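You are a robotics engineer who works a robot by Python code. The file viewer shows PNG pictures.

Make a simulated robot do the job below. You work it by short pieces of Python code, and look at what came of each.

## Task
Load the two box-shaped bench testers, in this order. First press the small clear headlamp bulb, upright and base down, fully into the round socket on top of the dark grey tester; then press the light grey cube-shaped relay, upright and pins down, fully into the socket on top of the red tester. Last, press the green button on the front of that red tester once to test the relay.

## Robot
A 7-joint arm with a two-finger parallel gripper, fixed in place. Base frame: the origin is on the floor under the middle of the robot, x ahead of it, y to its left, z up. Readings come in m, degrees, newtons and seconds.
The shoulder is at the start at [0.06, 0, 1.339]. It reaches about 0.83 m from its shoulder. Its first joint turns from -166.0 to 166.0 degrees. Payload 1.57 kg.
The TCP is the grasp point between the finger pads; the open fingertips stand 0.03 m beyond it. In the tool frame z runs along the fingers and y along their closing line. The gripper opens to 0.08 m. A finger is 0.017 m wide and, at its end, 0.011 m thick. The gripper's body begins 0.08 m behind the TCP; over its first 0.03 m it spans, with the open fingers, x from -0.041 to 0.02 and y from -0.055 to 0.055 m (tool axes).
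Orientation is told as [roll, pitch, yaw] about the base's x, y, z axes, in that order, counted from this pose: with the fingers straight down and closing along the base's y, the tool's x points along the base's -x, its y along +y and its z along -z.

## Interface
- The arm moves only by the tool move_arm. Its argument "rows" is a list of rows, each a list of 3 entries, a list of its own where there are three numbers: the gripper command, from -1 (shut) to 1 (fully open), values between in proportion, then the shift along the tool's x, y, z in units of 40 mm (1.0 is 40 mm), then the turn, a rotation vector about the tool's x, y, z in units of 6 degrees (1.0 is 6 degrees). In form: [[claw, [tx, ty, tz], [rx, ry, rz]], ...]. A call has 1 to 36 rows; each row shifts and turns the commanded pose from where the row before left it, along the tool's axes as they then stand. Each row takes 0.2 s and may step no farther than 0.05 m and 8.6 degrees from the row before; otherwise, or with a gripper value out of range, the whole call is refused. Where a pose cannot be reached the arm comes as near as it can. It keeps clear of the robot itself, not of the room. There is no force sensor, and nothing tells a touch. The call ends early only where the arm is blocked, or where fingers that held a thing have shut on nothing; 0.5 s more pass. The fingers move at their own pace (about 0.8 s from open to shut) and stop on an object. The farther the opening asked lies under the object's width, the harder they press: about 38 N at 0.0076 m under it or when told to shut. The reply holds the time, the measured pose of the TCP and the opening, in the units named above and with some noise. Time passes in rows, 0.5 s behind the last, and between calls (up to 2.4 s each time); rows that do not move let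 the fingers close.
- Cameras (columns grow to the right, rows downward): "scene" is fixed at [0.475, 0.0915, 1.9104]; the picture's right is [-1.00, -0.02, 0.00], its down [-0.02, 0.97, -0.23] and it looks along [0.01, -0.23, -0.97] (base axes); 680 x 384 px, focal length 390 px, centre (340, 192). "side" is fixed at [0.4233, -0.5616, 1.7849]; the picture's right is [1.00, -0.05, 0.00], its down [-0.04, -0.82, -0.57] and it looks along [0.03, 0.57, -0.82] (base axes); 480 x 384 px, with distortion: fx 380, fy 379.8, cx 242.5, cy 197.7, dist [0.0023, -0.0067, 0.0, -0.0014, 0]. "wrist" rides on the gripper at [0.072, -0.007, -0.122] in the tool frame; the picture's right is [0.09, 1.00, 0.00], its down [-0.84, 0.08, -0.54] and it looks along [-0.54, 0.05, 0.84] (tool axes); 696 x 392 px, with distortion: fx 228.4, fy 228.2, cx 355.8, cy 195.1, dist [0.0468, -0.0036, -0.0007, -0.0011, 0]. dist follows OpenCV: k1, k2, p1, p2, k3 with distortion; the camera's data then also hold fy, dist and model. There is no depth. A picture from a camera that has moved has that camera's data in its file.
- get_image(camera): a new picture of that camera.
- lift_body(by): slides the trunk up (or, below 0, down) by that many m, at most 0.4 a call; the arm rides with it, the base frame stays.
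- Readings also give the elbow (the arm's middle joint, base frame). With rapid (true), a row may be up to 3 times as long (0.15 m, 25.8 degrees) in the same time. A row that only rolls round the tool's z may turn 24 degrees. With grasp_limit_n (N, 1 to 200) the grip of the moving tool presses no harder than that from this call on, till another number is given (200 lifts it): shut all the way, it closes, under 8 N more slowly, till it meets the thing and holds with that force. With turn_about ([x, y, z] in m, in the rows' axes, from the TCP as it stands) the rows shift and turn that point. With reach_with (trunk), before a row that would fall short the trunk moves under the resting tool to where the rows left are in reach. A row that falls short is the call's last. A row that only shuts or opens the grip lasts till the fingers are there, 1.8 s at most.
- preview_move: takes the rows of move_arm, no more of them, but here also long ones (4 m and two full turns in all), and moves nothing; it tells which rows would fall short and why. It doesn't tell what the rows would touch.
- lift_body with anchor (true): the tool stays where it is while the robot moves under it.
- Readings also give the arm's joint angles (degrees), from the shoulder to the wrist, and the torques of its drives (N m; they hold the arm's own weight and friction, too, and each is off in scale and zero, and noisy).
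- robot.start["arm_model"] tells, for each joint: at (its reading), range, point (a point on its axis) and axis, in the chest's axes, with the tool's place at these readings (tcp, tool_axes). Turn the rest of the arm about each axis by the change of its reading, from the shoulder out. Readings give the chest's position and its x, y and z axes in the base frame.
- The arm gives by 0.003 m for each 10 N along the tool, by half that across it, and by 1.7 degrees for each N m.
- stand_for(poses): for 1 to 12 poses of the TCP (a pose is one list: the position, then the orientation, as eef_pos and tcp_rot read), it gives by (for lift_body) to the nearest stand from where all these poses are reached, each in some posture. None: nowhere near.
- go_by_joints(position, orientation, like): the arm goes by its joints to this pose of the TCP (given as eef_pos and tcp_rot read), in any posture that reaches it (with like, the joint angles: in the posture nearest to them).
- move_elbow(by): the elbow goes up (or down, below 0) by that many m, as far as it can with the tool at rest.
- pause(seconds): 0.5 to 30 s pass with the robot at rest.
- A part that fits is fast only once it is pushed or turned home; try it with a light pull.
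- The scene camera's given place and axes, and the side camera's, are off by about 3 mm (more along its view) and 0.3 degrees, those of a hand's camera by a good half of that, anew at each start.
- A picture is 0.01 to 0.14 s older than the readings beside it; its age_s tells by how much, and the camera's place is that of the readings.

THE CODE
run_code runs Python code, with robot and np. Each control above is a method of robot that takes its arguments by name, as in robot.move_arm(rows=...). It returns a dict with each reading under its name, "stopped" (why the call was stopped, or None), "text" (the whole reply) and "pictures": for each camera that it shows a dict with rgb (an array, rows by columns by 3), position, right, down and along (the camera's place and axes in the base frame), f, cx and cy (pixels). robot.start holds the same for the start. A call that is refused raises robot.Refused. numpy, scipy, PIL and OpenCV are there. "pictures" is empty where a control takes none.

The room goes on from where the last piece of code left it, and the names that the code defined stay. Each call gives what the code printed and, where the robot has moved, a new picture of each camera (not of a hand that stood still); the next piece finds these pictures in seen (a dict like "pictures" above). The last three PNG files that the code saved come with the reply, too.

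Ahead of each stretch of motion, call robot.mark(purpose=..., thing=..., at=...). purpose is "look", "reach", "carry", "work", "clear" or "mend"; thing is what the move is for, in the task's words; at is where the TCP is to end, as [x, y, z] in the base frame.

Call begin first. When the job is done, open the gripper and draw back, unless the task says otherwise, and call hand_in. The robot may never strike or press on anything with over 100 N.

Request:
begin()

```text
The code runs in /workdir/runs/start0.
t: 0.0
eef_pos: [0.3432, 0.1149, 1.2605]
tcp_rot: [0.0, 0.0, 0.0]
finger_gap: 0.0798
joint angles: [41.1, 100.5, -66.5, 122.8, -68.0, 103.4, -93.5]
joint torques: [-0.58, 7.36, 4.46, -2.28, -0.11, 0.06, -0.01]
elbow: [0.2977, -0.1728, 1.4067]
trunk travel left (down, up): [-0.714, 0.276]
chest position: [-0.0006, 0.0005, 1.3382]
chest axes: [[1.0, 0.0, 0.0], [0.0, 1.0, 0.0], [0.0, 0.0, 1.0]]
at 0 s; pictures: scene, wrist, side
```

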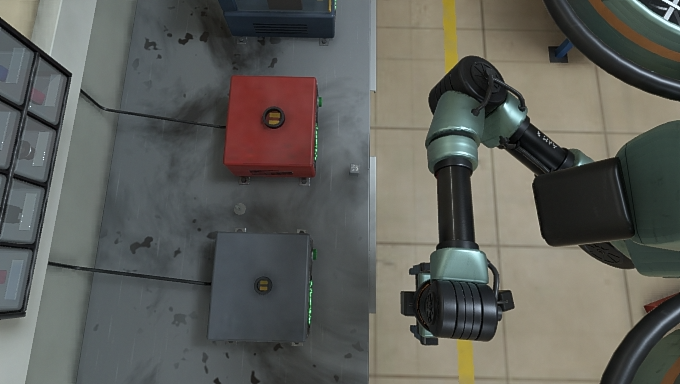

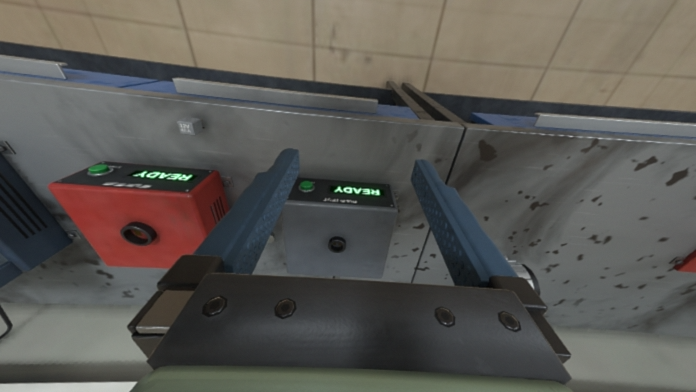

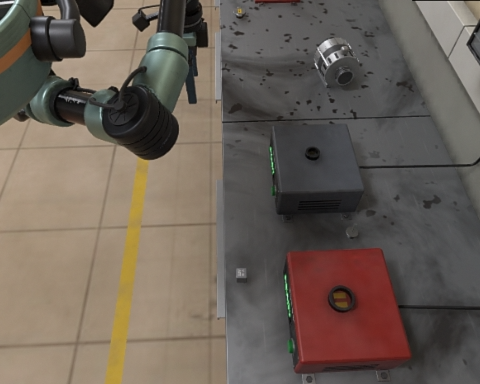

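```python
from PIL import Image
import cv2
print(robot.start.keys())
for k,v in robot.start.items():
    if k!='pictures': print(k,v)
for c,p in robot.start['pictures'].items():
    print(c,{k:v for k,v in p.items() if k!='rgb'})
def crop(p,box,s,name):
    im=Image.fromarray(np.asarray(p['rgb']).astype(np.uint8)).crop(box)
    im=im.resize((im.width*s,im.height*s),Image.BICUBIC); im.save(name)
P=robot.start['pictures']
crop(P['scene'],(190,60,390,360),5,'a.png')
crop(P['side'],(220,110,430,384),5,'b.png')
crop(P['wrist'],(30,100,430,300),4,'c.png')
```

```text
dict_keys(['stopped', 'text', 't', 'eef_pos', 'tcp_rot', 'finger_gap', 'joint angles', 'joint torques', 'elbow', 'trunk travel left (down, up)', 'chest position', 'chest axes', 'pictures', 'arm_model'])
stopped None
text t: 0.0
eef_pos: [0.3432, 0.1149, 1.2605]
tcp_rot: [0.0, 0.0, 0.0]
finger_gap: 0.0798
joint angles: [41.1, 100.5, -66.5, 122.8, -68.0, 103.4, -93.5]
joint torques: [-0.58, 7.36, 4.46, -2.28, -0.11, 0.06, -0.01]
elbow: [0.2977, -0.1728, 1.4067]
trunk travel left (down, up): [-0.714, 0.276]
chest position: [-0.0006, 0.0005, 1.3382]
chest axes: [[1.0, 0.0, 0.0], [0.0, 1.0, 0.0], [0.0, 0.0, 1.0]]
t 0.0
eef_pos [0.3432, 0.1149, 1.2605]
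tcp_rot [0.0, 0.0, 0.0]
finger_gap 0.0798
joint angles [41.1, 100.5, -66.5, 122.8, -68.0, 103.4, -93.5]
joint torques [-0.58, 7.36, 4.46, -2.28, -0.11, 0.06, -0.01]
elbow [0.2977, -0.1728, 1.4067]
trunk travel left (down, up) [-0.714, 0.276]
chest position [-0.0006, 0.0005, 1.3382]
chest axes [[1.0, 0.0, 0.0], [0.0, 1.0, 0.0], [0.0, 0.0, 1.0]]
arm_model {'at': [41.13, 100.46, -66.51, 122.81, -67.97, 103.37, -93.54], 'range': [[-164.0, 164.0], [-66.0, 124.0], [-147.0, 147.0], [2.0, 147.0], [-164.0, 164.0], [-115.0, 115.0], [-172.0, 172.0]], 'point': [[0.06, 0.0, 0.09], [0.06, 0.0, 0.0], [0.1267, -0.0582, 0.0163], [0.2988, -0.1717, 0.0663], [0.3324, -0.0828, 0.0995], [0.3446, 0.1153, 0.1467], [0.3446, 0.1152, 0.0767]], 'axis': [[0.0, 0.0, -1.0], [-0.6578, -0.7532, 0.0], [0.7407, -0.6469, 0.1816], [-0.3877, -0.1907, 0.9019], [0.0598, 0.9711, 0.2311], [-0.9981, 0.0615, -0.0001], [0.0001, -0.0001, -1.0]], 'slides': [False, False, False, False, False, False, False], 'tcp': [0.3446, 0.1152, -0.0783], 'tool_axes': [[-1.0, -0.0003, -0.0001], [-0.0003, 1.0, -0.0001], [0.0001, -0.0001, -1.0]]}
scene {'position': array([0.475 , 0.0915, 1.9104]), 'right': array([-0.9998, -0.0218,  0.    ]), 'down': array([-0.0212,  0.9732, -0.2288]), 'along': array([ 0.005 , -0.2287, -0.9735]), 'f': 390.4, 'cx': 340.0, 'cy': 192.0, 'age_s': 0.074}
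wrist {'position': array([0.2726, 0.108 , 1.3825]), 'right': array([-9.270e-02,  9.957e-01,  1.000e-04]), 'down': array([0.8369, 0.0778, 0.5418]), 'along': array([ 0.5395,  0.0502, -0.8405]), 'f': 228.4, 'cx': 355.8, 'cy': 195.1, 'fy': 228.2, 'dist': array([ 0.0468, -0.0036, -0.0007, -0.0011,  0.    ]), 'model': 'radial', 'age_s': 0.038}
side {'position': array([ 0.4233, -0.5616,  1.7849]), 'right': array([ 0.9989, -0.0466,  0.    ]), 'down': array([-0.0384, -0.8222, -0.568 ]), 'along': array([ 0.0265,  0.5673, -0.8231]), 'f': 380.0, 'cx': 242.5, 'cy': 197.7, 'fy': 379.8, 'dist': array([ 0.0023, -0.0067,  0.    , -0.0014,  0.    ]), 'model': 'radial', 'age_s': 0.109}
at 0 s; pictures: a.png, b.png, c.png
```

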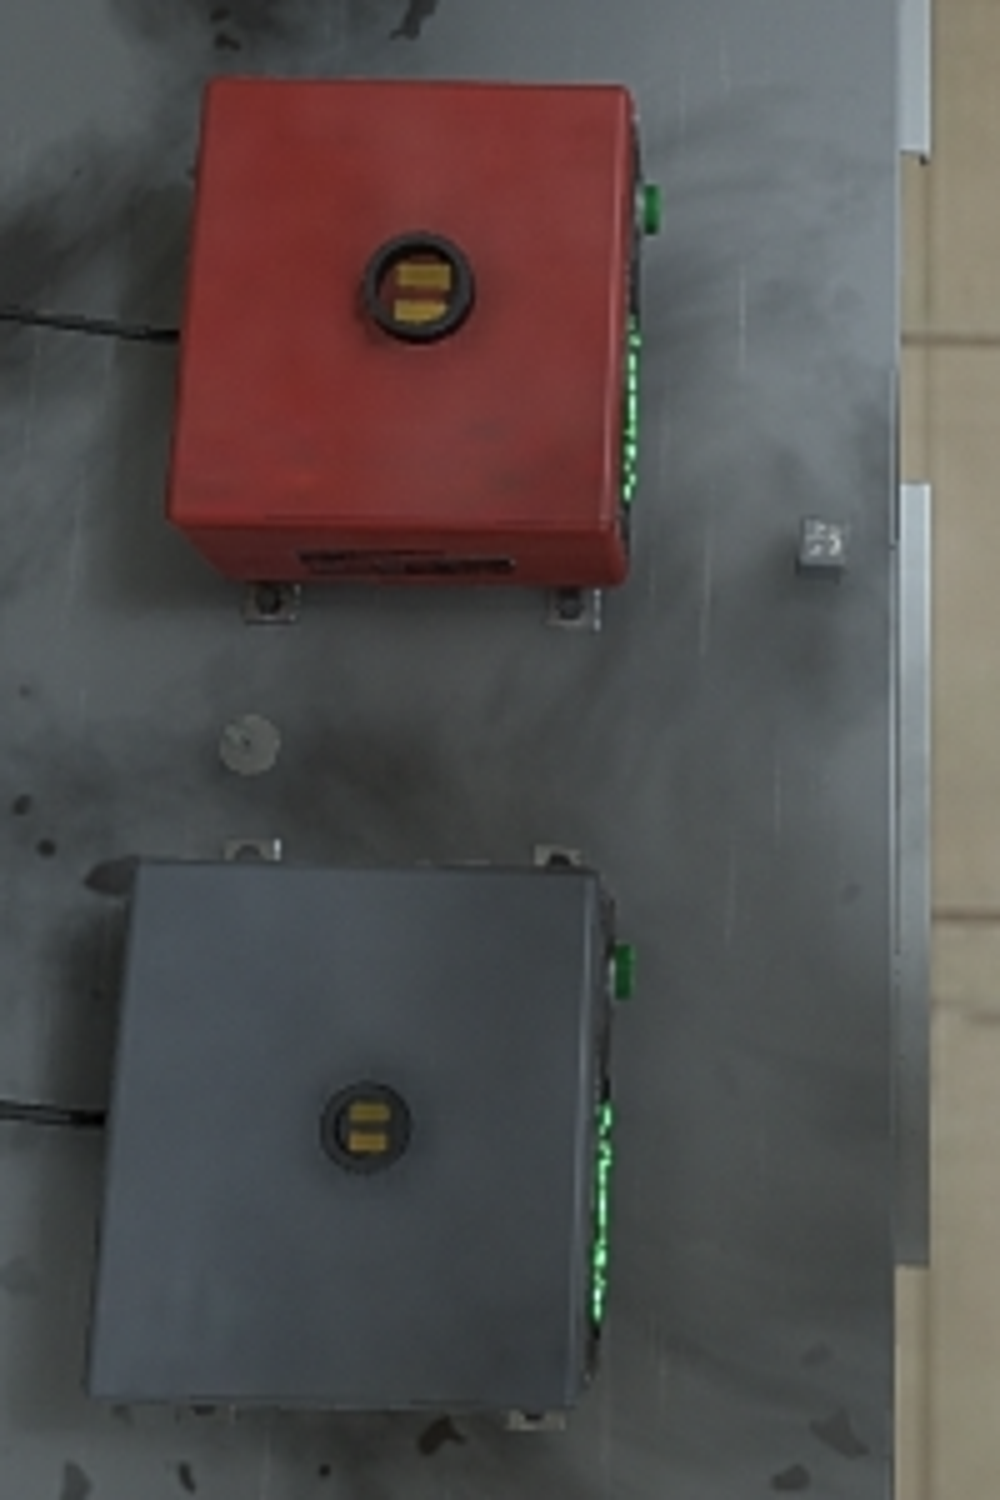

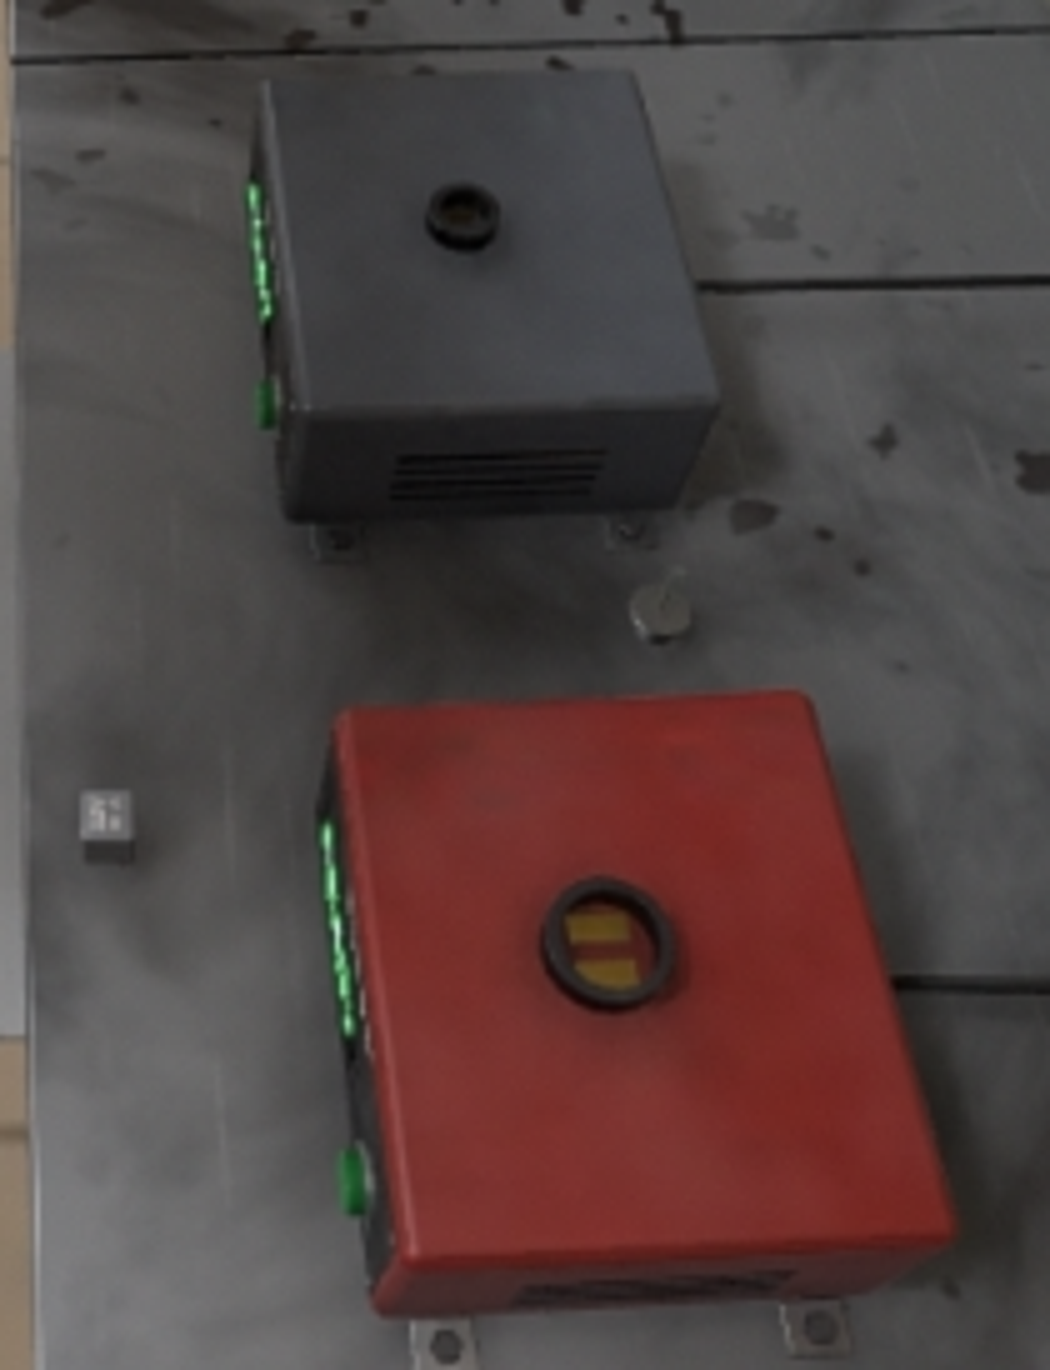

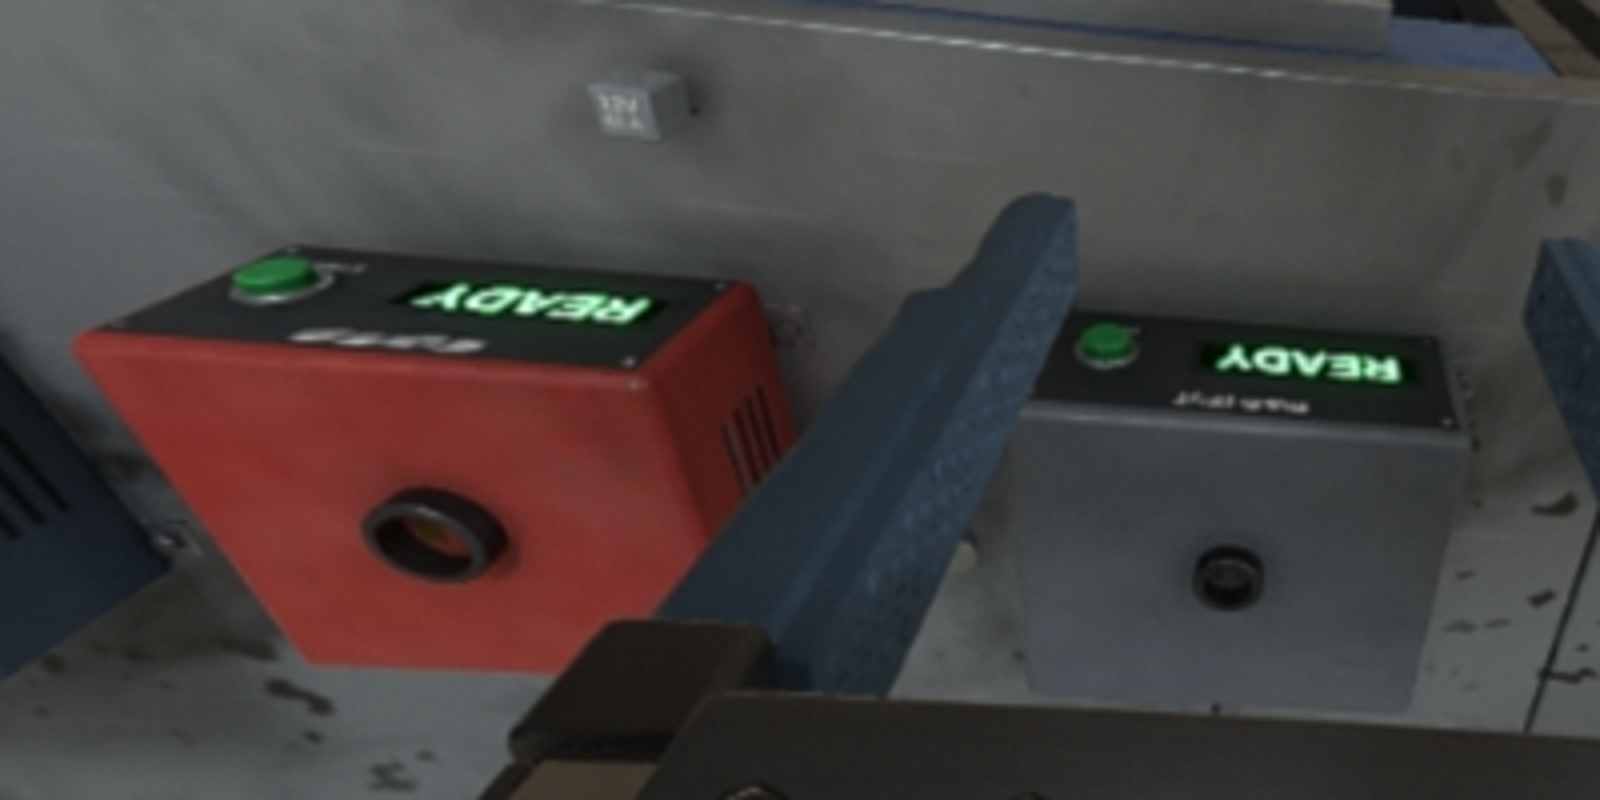

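```python
from scipy.spatial.transform import Rotation as Rot
from scipy.optimize import least_squares
np.set_printoptions(precision=4,suppress=True)
def Kd(p):
    K=np.array([[p['f'],0,p['cx']],[0,p.get('fy',p['f']),p['cy']],[0,0,1.]])
    return K,np.array(p.get('dist',np.zeros(5)),float)
def Rc(p):
    R=np.array([p['right'],p['down'],p['along']],float)
    u,s,vt=np.linalg.svd(R); return u@vt
def ray(p,uv):
    K,d=Kd(p)
    n=cv2.undistortPoints(np.array([[uv]],float),K,d)[0,0]
    v=Rc(p).T@np.array([n[0],n[1],1]); return np.array(p['position'],float),v/np.linalg.norm(v)
def proj(p,X):
    K,d=Kd(p); X=np.atleast_2d(np.array(X,float))
    Xc=(X-p['position'])@Rc(p).T
    return cv2.projectPoints(Xc,np.zeros(3),np.zeros(3),K,d)[0][:,0]
def tri(obs):
    A=np.zeros((3,3));b=np.zeros(3)
    for p,uv in obs:
        o,v=ray(p,uv);M=np.eye(3)-np.outer(v,v);A+=M;b+=M@o
    X=np.linalg.solve(A,b)
    return X,[np.round(proj(p,X)[0]-uv,2) for p,uv in obs]
def onz(p,uv,z):
    o,v=ray(p,uv);return o+v*(z-o[2])/v[2]
def avg(cam,n=8):
    L=[robot.get_image(camera=cam)['pictures'][cam] for i in range(n)]
    p=dict(L[-1]);p['rgb']=np.mean([np.asarray(l['rgb'],float) for l in L],0)
    for k in('position','right','down','along'):p[k]=np.mean([l[k] for l in L],0)
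    return p
def crop(p,box,s,name,gain=1,off=0,pts=None):
    a=np.clip((np.asarray(p['rgb'],float)-off)*gain,0,255).astype(np.uint8)
    im=Image.fromarray(a).crop(box)
    im=im.resize((im.width*s,im.height*s),Image.BICUBIC)
    if pts is not None:
        a=np.array(im)
        for q in np.atleast_2d(pts):
            cv2.circle(a,(int(round((q[0]-box[0])*s)),int(round((q[1]-box[1])*s))),1,(0,255,255),-1)
        im=Image.fromarray(a)
    if name: im.save(name)
    return im
def sheet(ims,name,cols=None):
    cols=cols or len(ims)
    w=max(i.width for i in ims);h=max(i.height for i in ims)
    S=Image.new('RGB',(w*cols,h*((len(ims)+cols-1)//cols)))
    for k,i in enumerate(ims):S.paste(i,(k%cols*w,k//cols*h))
    S.save(name)
S0=avg('scene',12);D0=avg('side',12);W0=avg('wrist',12)
sheet([crop(S0,(225,194,255,224),16,None,2.2,20),crop(D0,(337,215,367,245),16,None,2.5,20),crop(S0,(340,154,370,184),16,None,1.5),crop(D0,(226,260,256,290),16,None,1.5)],'a.png',2)
sheet([crop(S0,(248,270,278,300),16,None,2.2),crop(D0,(298,138,328,168),16,None,2.5),crop(S0,(259,102,289,132),16,None,1.8),crop(D0,(325,283,359,317),14,None,1.8)],'b.png',2)
```

```text
at 0 s; pictures: a.png, b.png
```

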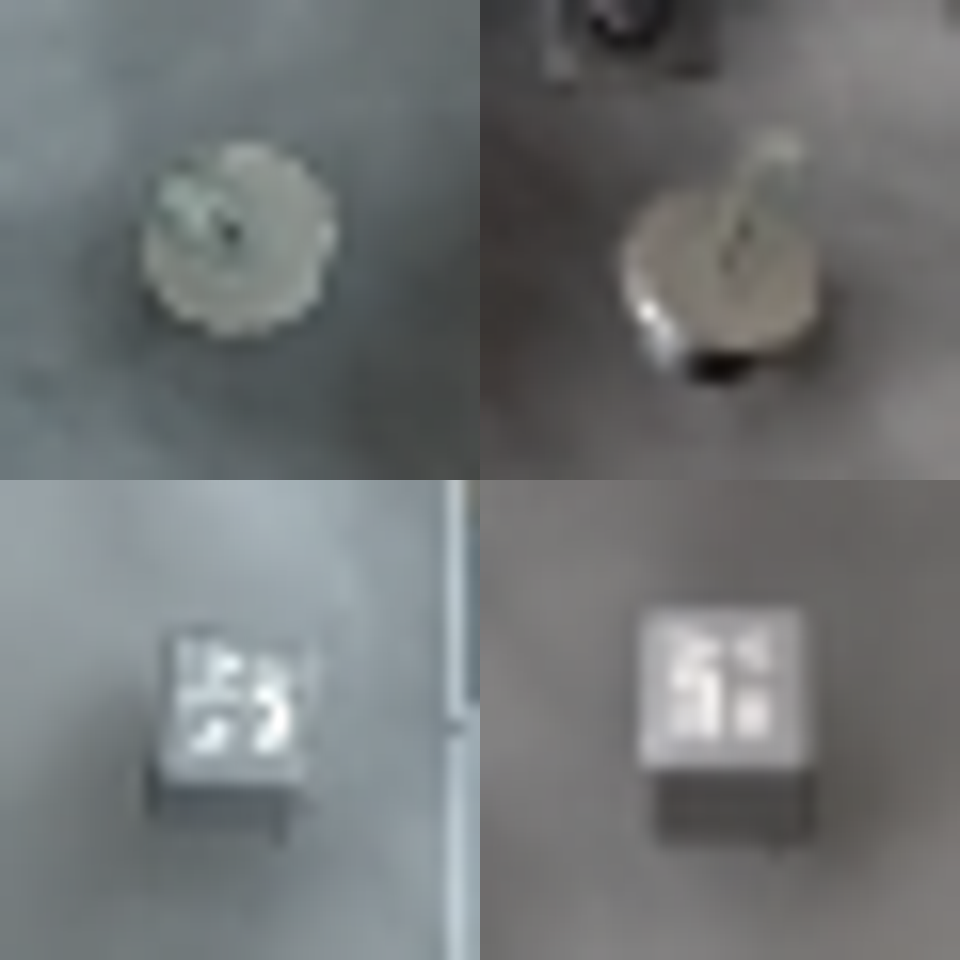

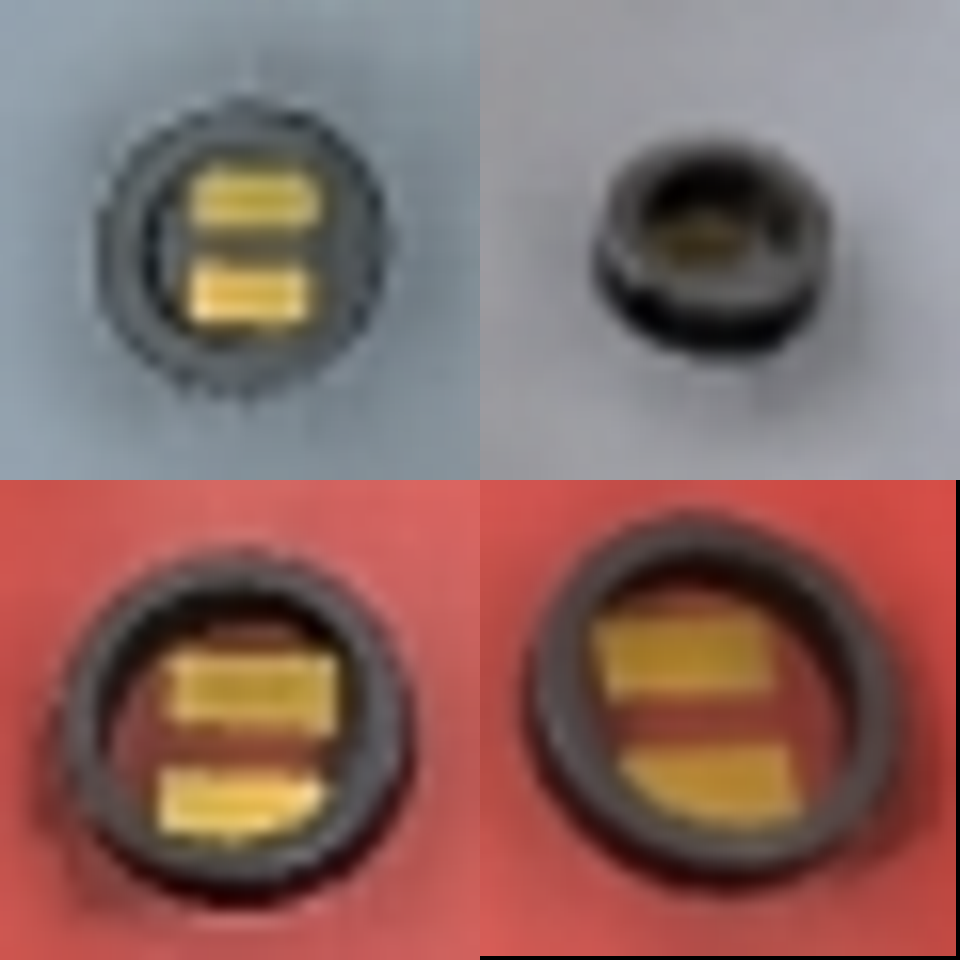

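```python
def T(name,s=None,d=None,w=None):
    obs=[(p,np.array(u,float)) for p,u in((S0,s),(D0,d),(W0,w)) if u is not None]
    X,e=tri(obs);print(name,X,e);return X
sa=lambda x,y:(190+x/5,60+y/5); da=lambda x,y:(220+x/5,110+y/5); wa=lambda x,y:(30+x/4,100+y/4)
T('bulb flange',(225+239/16,194+240/16),(337+(722-480)/16,215+268/16))
T('bulb top',(225+185/16,194+195/16),(337+(780-480)/16,215+150/16))
T('relay top',(340+237/16,154+(708-480)/16),(226+(722-480)/16,260+(688-480)/16))
T('relay top',(340+237/16,154+(708-480)/16),(226+(722-480)/16,260+(688-480)/16),wa(622,113))
T('grey sock',(248+243/16,270+248/16),(298+(718-480)/16,138+222/16))
T('grey sock',(248+243/16,270+248/16),(298+(718-480)/16,138+222/16),wa(1228,584))
T('red sock',(259+233/16,102+(720-480)/16),(325+(717-480)/14,283+(693-480)/14))
T('red sock',(259+233/16,102+(720-480)/16),(325+(717-480)/14,283+(693-480)/14),wa(428,540))
T('red top far-right',sa(208,78),da(957,1240),wa(310,662))
T('red top near-right',sa(630,88),da(410,1262),wa(75,343))
T('red top near-left',sa(614,527),da(340,710),wa(645,385))
T('red top far-left',sa(167,518),da(808,690))
T('grey top near-right',sa(596,872),da(298,410))
T('grey top far-right',sa(137,858),da(720,402))
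T('grey top near-left',sa(570,1408),da(263,80),wa(1465,440))
T('grey top far-left',sa(88,1395),da(632,72),wa(1410,710))
T('red button',sa(652,209),da(350,1182),wa(272,275))
T('grey button',sa(625,970),da(266,404),wa(1105,341))
T('bolt grey near',sa(560,860),da(340,540))
T('bolt grey far',sa(250,855),da(630,530))
T('red bottom near-left',sa(625,585),None,wa(750,285))
T('red bolts',sa(570,603),None,wa(790,328))
```

```text
bulb flange [ 0.7329 -0.0891  0.9249] [array([1.14, 0.21]), array([ 1.16, -0.08])]
bulb top [ 0.7324 -0.0892  0.9625] [array([0.95, 0.18]), array([ 0.96, -0.07])]
relay top [ 0.4401 -0.1988  0.9451] [array([1.19, 0.1 ]), array([1.3 , 0.03])]
relay top [ 0.4388 -0.1989  0.9421] [array([1.66, 0.42]), array([0.73, 0.6 ]), array([0.44, 1.54])]
grey sock [0.6422 0.0991 1.0273] [array([0.76, 0.1 ]), array([ 0.64, -0.05])]
grey sock [0.6424 0.1007 1.0225] [array([1.04, 0.83]), array([0.34, 0.7 ]), array([-0.18,  1.  ])]
red sock [ 0.6424 -0.2992  1.0276] [array([1.12, 0.25]), array([ 1.38, -0.02])]
red sock [ 0.6419 -0.2998  1.0247] [array([1.56, 0.5 ]), array([0.86, 0.79]), array([0.46, 1.25])]
red top far-right [ 0.7587 -0.4174  1.0086] [array([1.55, 0.73]), array([1.65, 0.58]), array([0.03, 0.63])]
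red top near-right [ 0.545  -0.4155  1.0098] [array([0.82, 0.82]), array([0.62, 0.73]), array([-0.59,  0.84])]
red top near-left [ 0.5448 -0.1823  1.0101] [array([0.69, 0.83]), array([0.48, 0.49]), array([-0.67,  0.57])]
red top far-left [ 0.7586 -0.1826  1.0135] [array([0.98, 0.24]), array([ 1.08, -0.08])]
grey top near-right [ 0.5448 -0.0171  1.0136] [array([1.5 , 0.18]), array([ 1.4 , -0.03])]
grey top far-right [ 0.7578 -0.0192  1.0101] [array([1.43, 0.26]), array([ 1.34, -0.15])]
grey top near-left [0.5473 0.2177 1.0051] [array([1.67, 0.72]), array([0.45, 0.95]), array([0.2 , 1.54])]
grey top far-left [0.7609 0.2192 1.0032] [array([0.69, 1.69]), array([0.33, 0.2 ]), array([-1.15,  0.27])]
red button [ 0.5328 -0.3742  0.96  ] [array([1.58, 0.55]), array([0.92, 0.76]), array([0.49, 1.36])]
grey button [0.5337 0.0247 0.9574] [array([1.31, 0.83]), array([0.29, 0.8 ]), array([-0.13,  1.37])]
bolt grey near [ 0.5724 -0.0348  0.9164] [array([0.95, 0.12]), array([ 0.92, -0.02])]
bolt grey far [ 0.7308 -0.034   0.9138] [array([1.24, 0.21]), array([ 1.2 , -0.09])]
red bottom near-left [ 0.5475 -0.187   0.8995] [array([ 0.28, -0.4 ]), array([0.61, 0.27])]
red bolts [ 0.5783 -0.1766  0.8922] [array([-0.12,  0.2 ]), array([-0.28, -0.11])]
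at 0 s; pictures: none, as the robot has not moved
```

```python
AM=robot.start['arm_model']
R0=np.diag([-1.,1,-1])
def Rtool(rpy): return Rot.from_euler('xyz',rpy,degrees=True).as_matrix()@R0
def rpy_of(R): return Rot.from_matrix(R@R0.T).as_euler('xyz',degrees=True)
print(Rtool([0,-30,0]))
pts=np.array(AM['point']);print(np.linalg.norm(pts[3]-pts[1]),np.linalg.norm(pts[5]-pts[3]))
for t in (20,25,30,35,40):
    s,c=np.sin(np.radians(t)),np.cos(np.radians(t))
    poses={'bulb':[0.733-0.018*s,-0.089,0.957,0,-t,0],'gs':[0.642-0.018*s,0.1,1.06,0,-t,0],'gs_up':[0.642-0.018*s,0.1,1.11,0,-t,0],'bulb_up':[0.733-0.018*s,-0.089,1.09,0,-t,0],
      'relay':[0.44-0.018*s,-0.199,0.96,0,-t,0],'rs':[0.642-0.018*s,-0.3,1.06,0,-t,-25],'btn':[0.51,-0.374,0.975,0,-55,0]}
    for k,v in poses.items():
        print(t,k,robot.stand_for(poses=[v])['text'][:150])
    print(t,'ALL',robot.stand_for(poses=list(poses.values()))['text'])
```

```text
[[-0.866  0.     0.5  ]
 [ 0.     1.     0.   ]
 [-0.5    0.    -0.866]]
0.3014996185735564 0.3015473428833356
20 bulb by: None
20 gs by: 0.0
20 gs_up by: 0.0
20 bulb_up by: None
20 relay by: 0.0
20 rs by: None
20 btn by: -0.1
20 ALL by: None
25 bulb by: None
25 gs by: -0.1
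25 gs_up by: 0.0
25 bulb_up by: None
25 relay by: 0.0
25 rs by: 0.0
25 btn by: -0.1
25 ALL by: None
30 bulb by: -0.2
30 gs by: 0.0
30 gs_up by: 0.0
30 bulb_up by: 0.0
30 relay by: 0.0
30 rs by: -0.1
30 btn by: -0.1
30 ALL by: -0.1
35 bulb by: -0.2
35 gs by: 0.0
35 gs_up by: 0.0
35 bulb_up by: 0.0
35 relay by: 0.0
35 rs by: -0.1
35 btn by: -0.1
35 ALL by: -0.1
40 bulb by: -0.2
40 gs by: 0.0
40 gs_up by: 0.0
40 bulb_up by: 0.0
40 relay by: 0.0
40 rs by: -0.1
40 btn by: -0.1
40 ALL by: -0.1
at 0 s; pictures: scene, wrist, side
```

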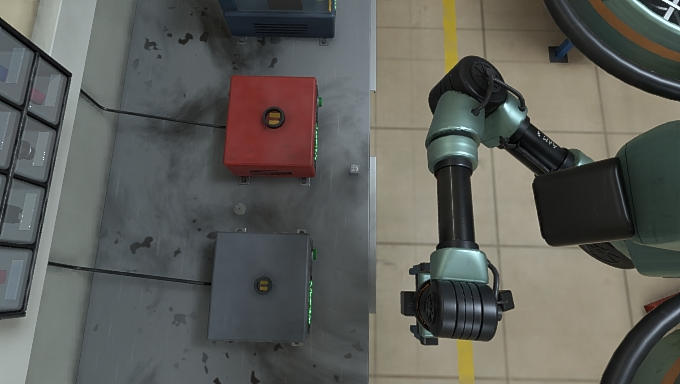

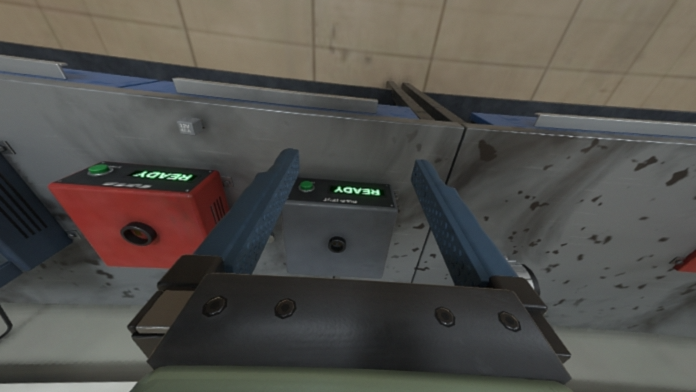

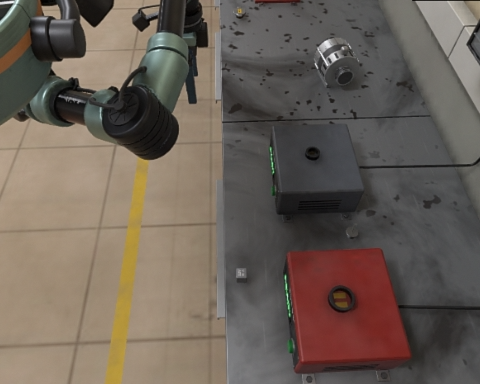

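```python
from scipy.spatial.transform import Slerp
from scipy.interpolate import CubicSpline, PchipInterpolator
cmd={'p':np.array(robot.start['eef_pos'],float),'R':Rtool(robot.start['tcp_rot']),'g':1.0}
def gcmd(w): return float(np.clip(w/0.04-1,-1,1))
def rows_from(poses,p=None,R=None):
    p=cmd['p'].copy() if p is None else p;R=cmd['R'].copy() if R is None else R;rows=[]
    for q,Q,g in poses:
        t=R.T@(q-p)/0.04; r=Rot.from_matrix(R.T@Q).as_rotvec(degrees=True)/6
        rows.append([float(g),[float(x) for x in t],[float(x) for x in r]]);p=q;R=Q
    return rows
def ease(n,k=0.6):
    u=np.arange(1,n+1)/n; return (1-k)*u+k*(3*u**2-2*u**3)
def path(ctrl,Rend=None,gend=None,n=10,k=0.6,rspan=(0,1),gspan=(0,1)):
    # Bezier from the commanded pose through control points
    C=[cmd['p']]+[np.array(c,float) for c in ctrl]
    Rend=cmd['R'] if Rend is None else Rend; gend=cmd['g'] if gend is None else gend
    def bez(u):
        Q=np.array(C)
        while len(Q)>1:Q=Q[:-1]*(1-u)+Q[1:]*u
        return Q[0]
    us=np.linspace(0,1,201);B=np.array([bez(u) for u in us]);L=np.r_[0,np.cumsum(np.linalg.norm(np.diff(B,axis=0),axis=1))]
    sl=Slerp([0,1],Rot.from_matrix([cmd['R'],Rend]));out=[]
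    for s in ease(n,k):
        u=np.interp(s*L[-1],L,us) if L[-1]>1e-9 else s
        f=lambda sp:float(np.clip((s-sp[0])/(sp[1]-sp[0]),0,1))
        out.append((bez(u),sl(f(rspan)).as_matrix(),cmd['g']+(gend-cmd['g'])*f(gspan)))
    return out
log=[]
def go(poses,**kw):
    r=robot.move_arm(rows=rows_from(poses),**kw)
    cmd['p'],cmd['R'],cmd['g']=poses[-1][0].copy(),poses[-1][1].copy(),poses[-1][2]
    print(r['text']);print('stopped',r['stopped'],'cmd',cmd['p'],rpy_of(cmd['R']),'err mm',(np.array(r['eef_pos'])-cmd['p'])*1000)
    log.append(r);return r
def avg(cam,n=8):
    Rr=[robot.get_image(camera=cam) for i in range(n)]
    L=[r['pictures'][cam] for r in Rr]
    p=dict(L[-1]);p['rgb']=np.mean([np.asarray(l['rgb'],float) for l in L],0)
    for k in('position','right','down','along'):p[k]=np.mean([l[k] for l in L],0)
    for k in('eef_pos','tcp_rot','finger_gap','joint torques','joint angles'):
        if k in Rr[0]: p[k]=np.mean([r[k] for r in Rr],0);p[k+'_sd']=np.std([r[k] for r in Rr],0)
    return p
robot.mark(purpose='reach',thing='headlamp bulb',at=[0.722,-0.089,0.957])
r=robot.lift_body(by=-0.12);print(r['text'])
W1=avg('wrist',10)
print({k:v for k,v in W1.items() if k!='rgb'})
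cmd['p']=np.array(W1.get('eef_pos',r['eef_pos']))
Rb=Rtool([0,-35,0]);zb=Rb[:,2]
pre=np.array([0.722,-0.089,0.957])-0.11*zb
pp=path([[0.45,0.0,1.16],pre-0.1*zb,pre],Rb,gcmd(0.045),n=12)
print(robot.preview_move(rows=rows_from(pp+[(pre+0.11*zb,Rb,0)]))['text'])
```

```text
t: 2.1
eef_pos: [0.3441, 0.1154, 1.1397]
tcp_rot: [0.0, 0.0, 0.0]
finger_gap: 0.0798
joint angles: [41.1, 100.2, -66.5, 123.0, -68.2, 103.4, -93.4]
joint torques: [-0.43, 6.76, 4.23, -1.6, -0.17, -0.06, 0.02]
elbow: [0.3, -0.1726, 1.2842]
trunk travel left (down, up): [-0.594, 0.396]
chest position: [-0.0008, -0.0006, 1.2194]
chest axes: [[1.0, 0.0, 0.0001], [0.0, 1.0, 0.0], [-0.0001, 0.0, 1.0]]
{'position': array([0.2725, 0.1094, 1.264 ]), 'right': array([-0.0925,  0.9957, -0.0004]), 'down': array([0.8368, 0.0779, 0.542 ]), 'along': array([ 0.5397,  0.0498, -0.8404]), 'f': 228.4, 'cx': 355.8, 'cy': 195.1, 'fy': 228.2, 'dist': array([ 0.0468, -0.0036, -0.0007, -0.0011,  0.    ]), 'model': 'radial', 'age_s': 0.028}
every row is in reach
at 2 s; pictures: scene, wrist, side
```

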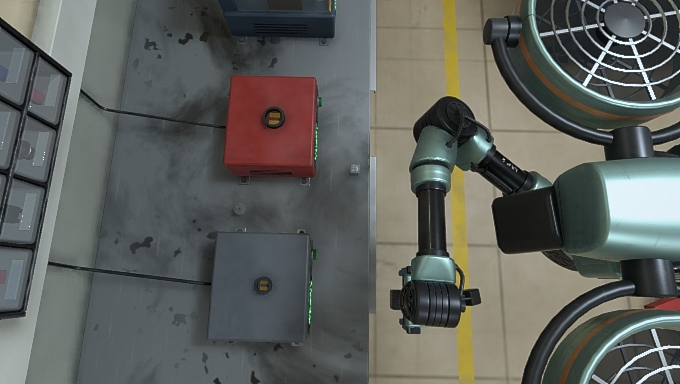

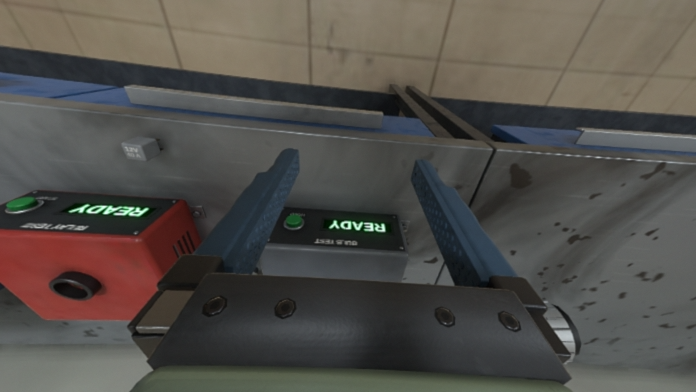

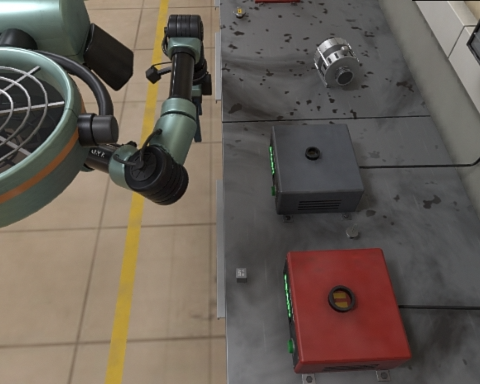

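```python
Rr=[robot.get_image(camera='wrist') for i in range(12)]
print(Rr[0].keys(),Rr[0]['text'],Rr[-1]['text'])
print(np.array([np.r_[r['pictures']['wrist']['position'],r['pictures']['wrist']['along']] for r in Rr]))
print(seen['wrist']['position'],W0['position'])
crop(W1,(0,120,240,330),6,'a.png',1.5)
```

```text
dict_keys(['stopped', 'text', 'taken', 'pictures']) taken taken
[[ 0.2725  0.1094  1.264   0.5397  0.0498 -0.8404]
 [ 0.2725  0.1094  1.264   0.5397  0.0498 -0.8404]
 [ 0.2725  0.1094  1.264   0.5397  0.0498 -0.8404]
 [ 0.2725  0.1094  1.264   0.5397  0.0498 -0.8404]
 [ 0.2725  0.1094  1.264   0.5397  0.0498 -0.8404]
 [ 0.2725  0.1094  1.264   0.5397  0.0498 -0.8404]
 [ 0.2725  0.1094  1.264   0.5397  0.0498 -0.8404]
 [ 0.2725  0.1094  1.264   0.5397  0.0498 -0.8404]
 [ 0.2725  0.1094  1.264   0.5397  0.0498 -0.8404]
 [ 0.2725  0.1094  1.264   0.5397  0.0498 -0.8404]
 [ 0.2725  0.1094  1.264   0.5397  0.0498 -0.8404]
 [ 0.2725  0.1094  1.264   0.5397  0.0498 -0.8404]]
[0.2725 0.1094 1.264 ] [0.2726 0.108  1.3825]
at 2 s; pictures: a.png
```

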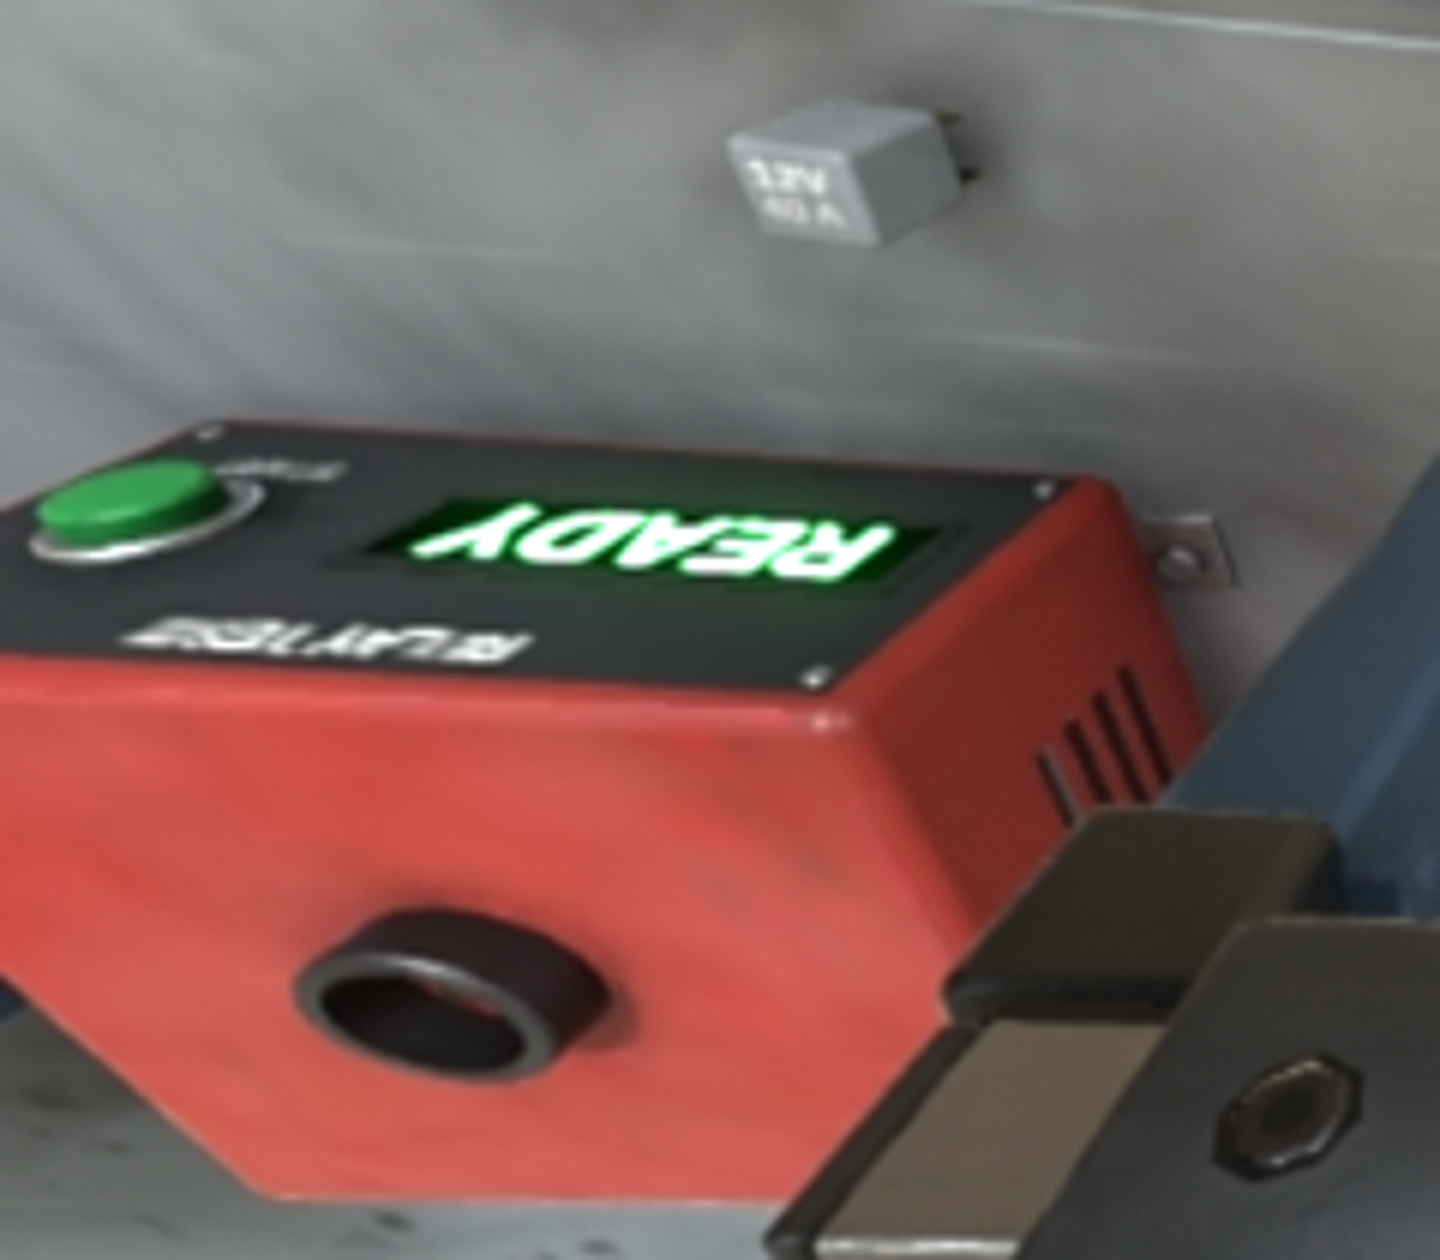

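```python
cmd['p']=np.array([0.3443,0.1153,1.1407])
pre=np.array([0.722,-0.089,0.957])-0.10*zb
pp=path([[0.45,0.0,1.15],pre-0.1*zb,pre],Rb,gcmd(0.045),n=13,rspan=(0,0.85))
r=go(pp)
W2=avg('wrist',10);W2['cmd']=(cmd['p'].copy(),cmd['R'].copy())
q=proj(W2,[0.733,-0.089,0.93])[0];print(q,W2['position'])
crop(W2,(int(q[0])-40,int(q[1])-40,int(q[0])+40,int(q[1])+40),12,'a.png',1.8)
```

```text
t: 5.1
eef_pos: [0.666, -0.0898, 1.0375]
tcp_rot: [0.3, -34.8, 0.1]
finger_gap: 0.046
joint angles: [53.0, 87.2, -86.4, 84.6, -112.2, 63.8, -144.8]
joint torques: [-0.1, 11.45, 5.58, 0.13, -0.5, -0.53, 0.01]
elbow: [0.2658, -0.2198, 1.2059]
joints allow a turn about the tool's z of: [350.0, -30.0]
trunk travel left (down, up): [-0.594, 0.396]
chest position: [0.0, 0.0004, 1.2198]
chest axes: [[1.0, 0.0, 0.0], [0.0, 1.0, 0.0], [0.0, 0.0, 1.0]]
stopped None cmd [ 0.6646 -0.089   1.0389] [  0. -35.   0.] err mm [ 1.3576 -0.8    -1.4152]
[356.7064 122.3211] [ 0.5358 -0.097   1.0959]
at 5 s; pictures: scene, wrist, side, a.png
```

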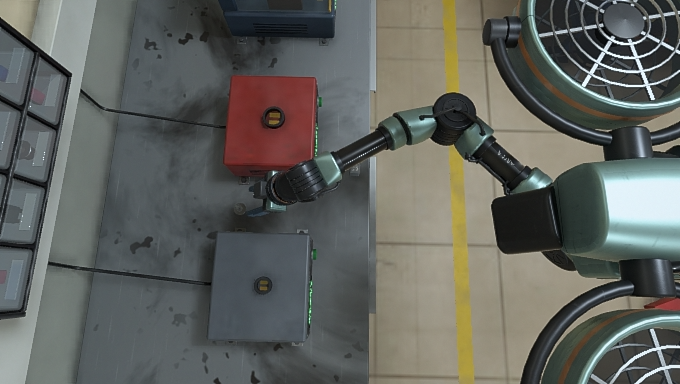

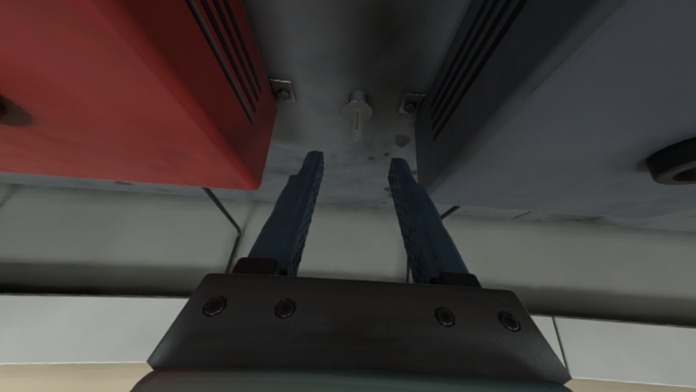

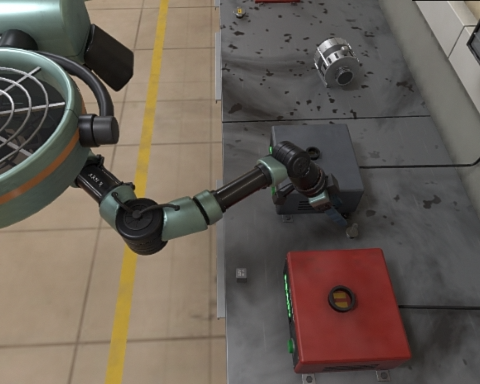

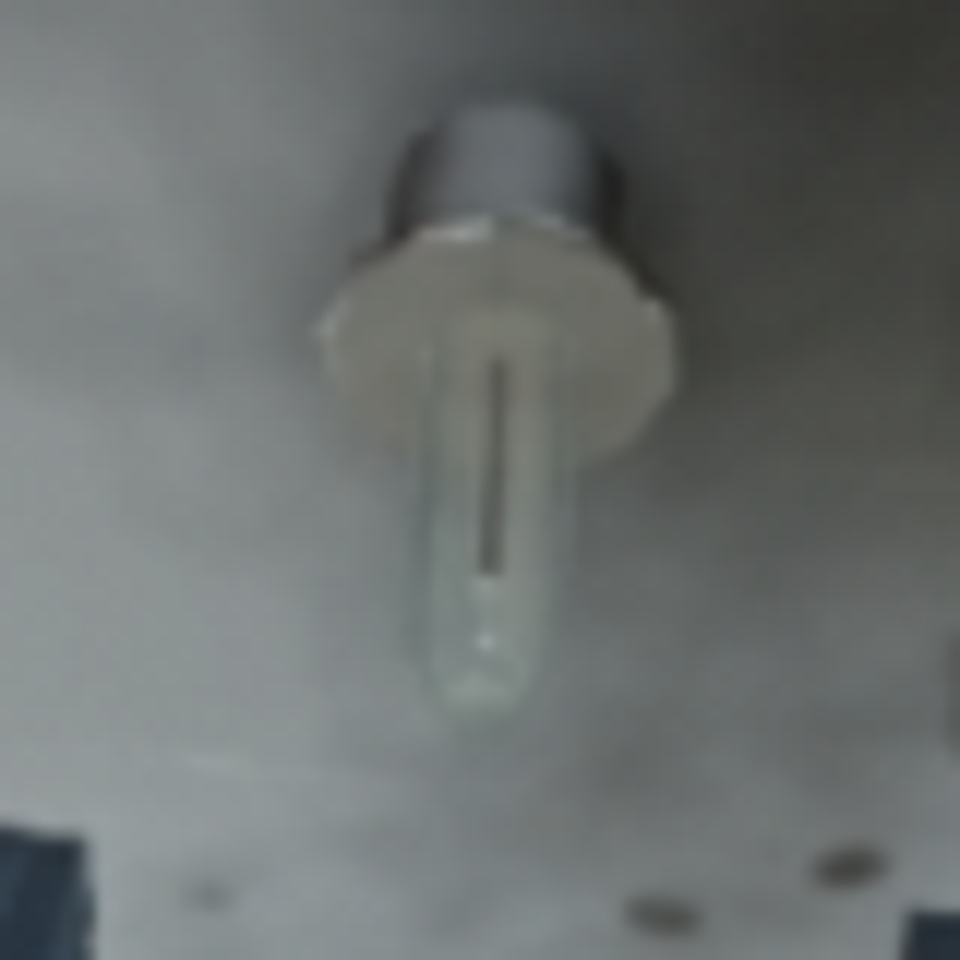

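```python
def rect(p,z,x0,x1,y0,y1,res=0.001):
    xs=np.arange(x0,x1,res);ys=np.arange(y0,y1,res)
    X,Y=np.meshgrid(xs,ys,indexing='ij')
    Pw=np.c_[X.ravel(),Y.ravel(),np.full(X.size,z)]
    uv=fproj(p,Pw).reshape(len(xs),len(ys),2).astype(np.float32)-0.5
    return cv2.remap(np.asarray(p['rgb'],np.float32),uv[...,0],uv[...,1],cv2.INTER_CUBIC)
def fproj(p,X):
    K,d=Kd(p);Xc=(np.atleast_2d(X)-p['position'])@Rc(p).T
    z=np.maximum(Xc[:,2],1e-3);x=Xc[:,0]/z;y=Xc[:,1]/z;r2=np.minimum(x*x+y*y,6)
    k=1+d[0]*r2+d[1]*r2*r2
    xd=x*k+2*d[2]*x*y+d[3]*(r2+2*x*x);yd=y*k+d[2]*(r2+2*y*y)+2*d[3]*x*y
    return np.c_[K[0,0]*xd+K[0,2],K[1,1]*yd+K[1,2]]
ims=[Image.fromarray(np.clip(rect(p,0.905,0.38,1.1,-0.55,0.45)*1.7,0,255).astype(np.uint8)) for p in (S0,D0,W0,W2)]
sheet(ims,'a.png',2)
crop(W2,(270,140,450,290),7,'b.png',2.5)
```

```text
at 5 s; pictures: a.png, b.png
```

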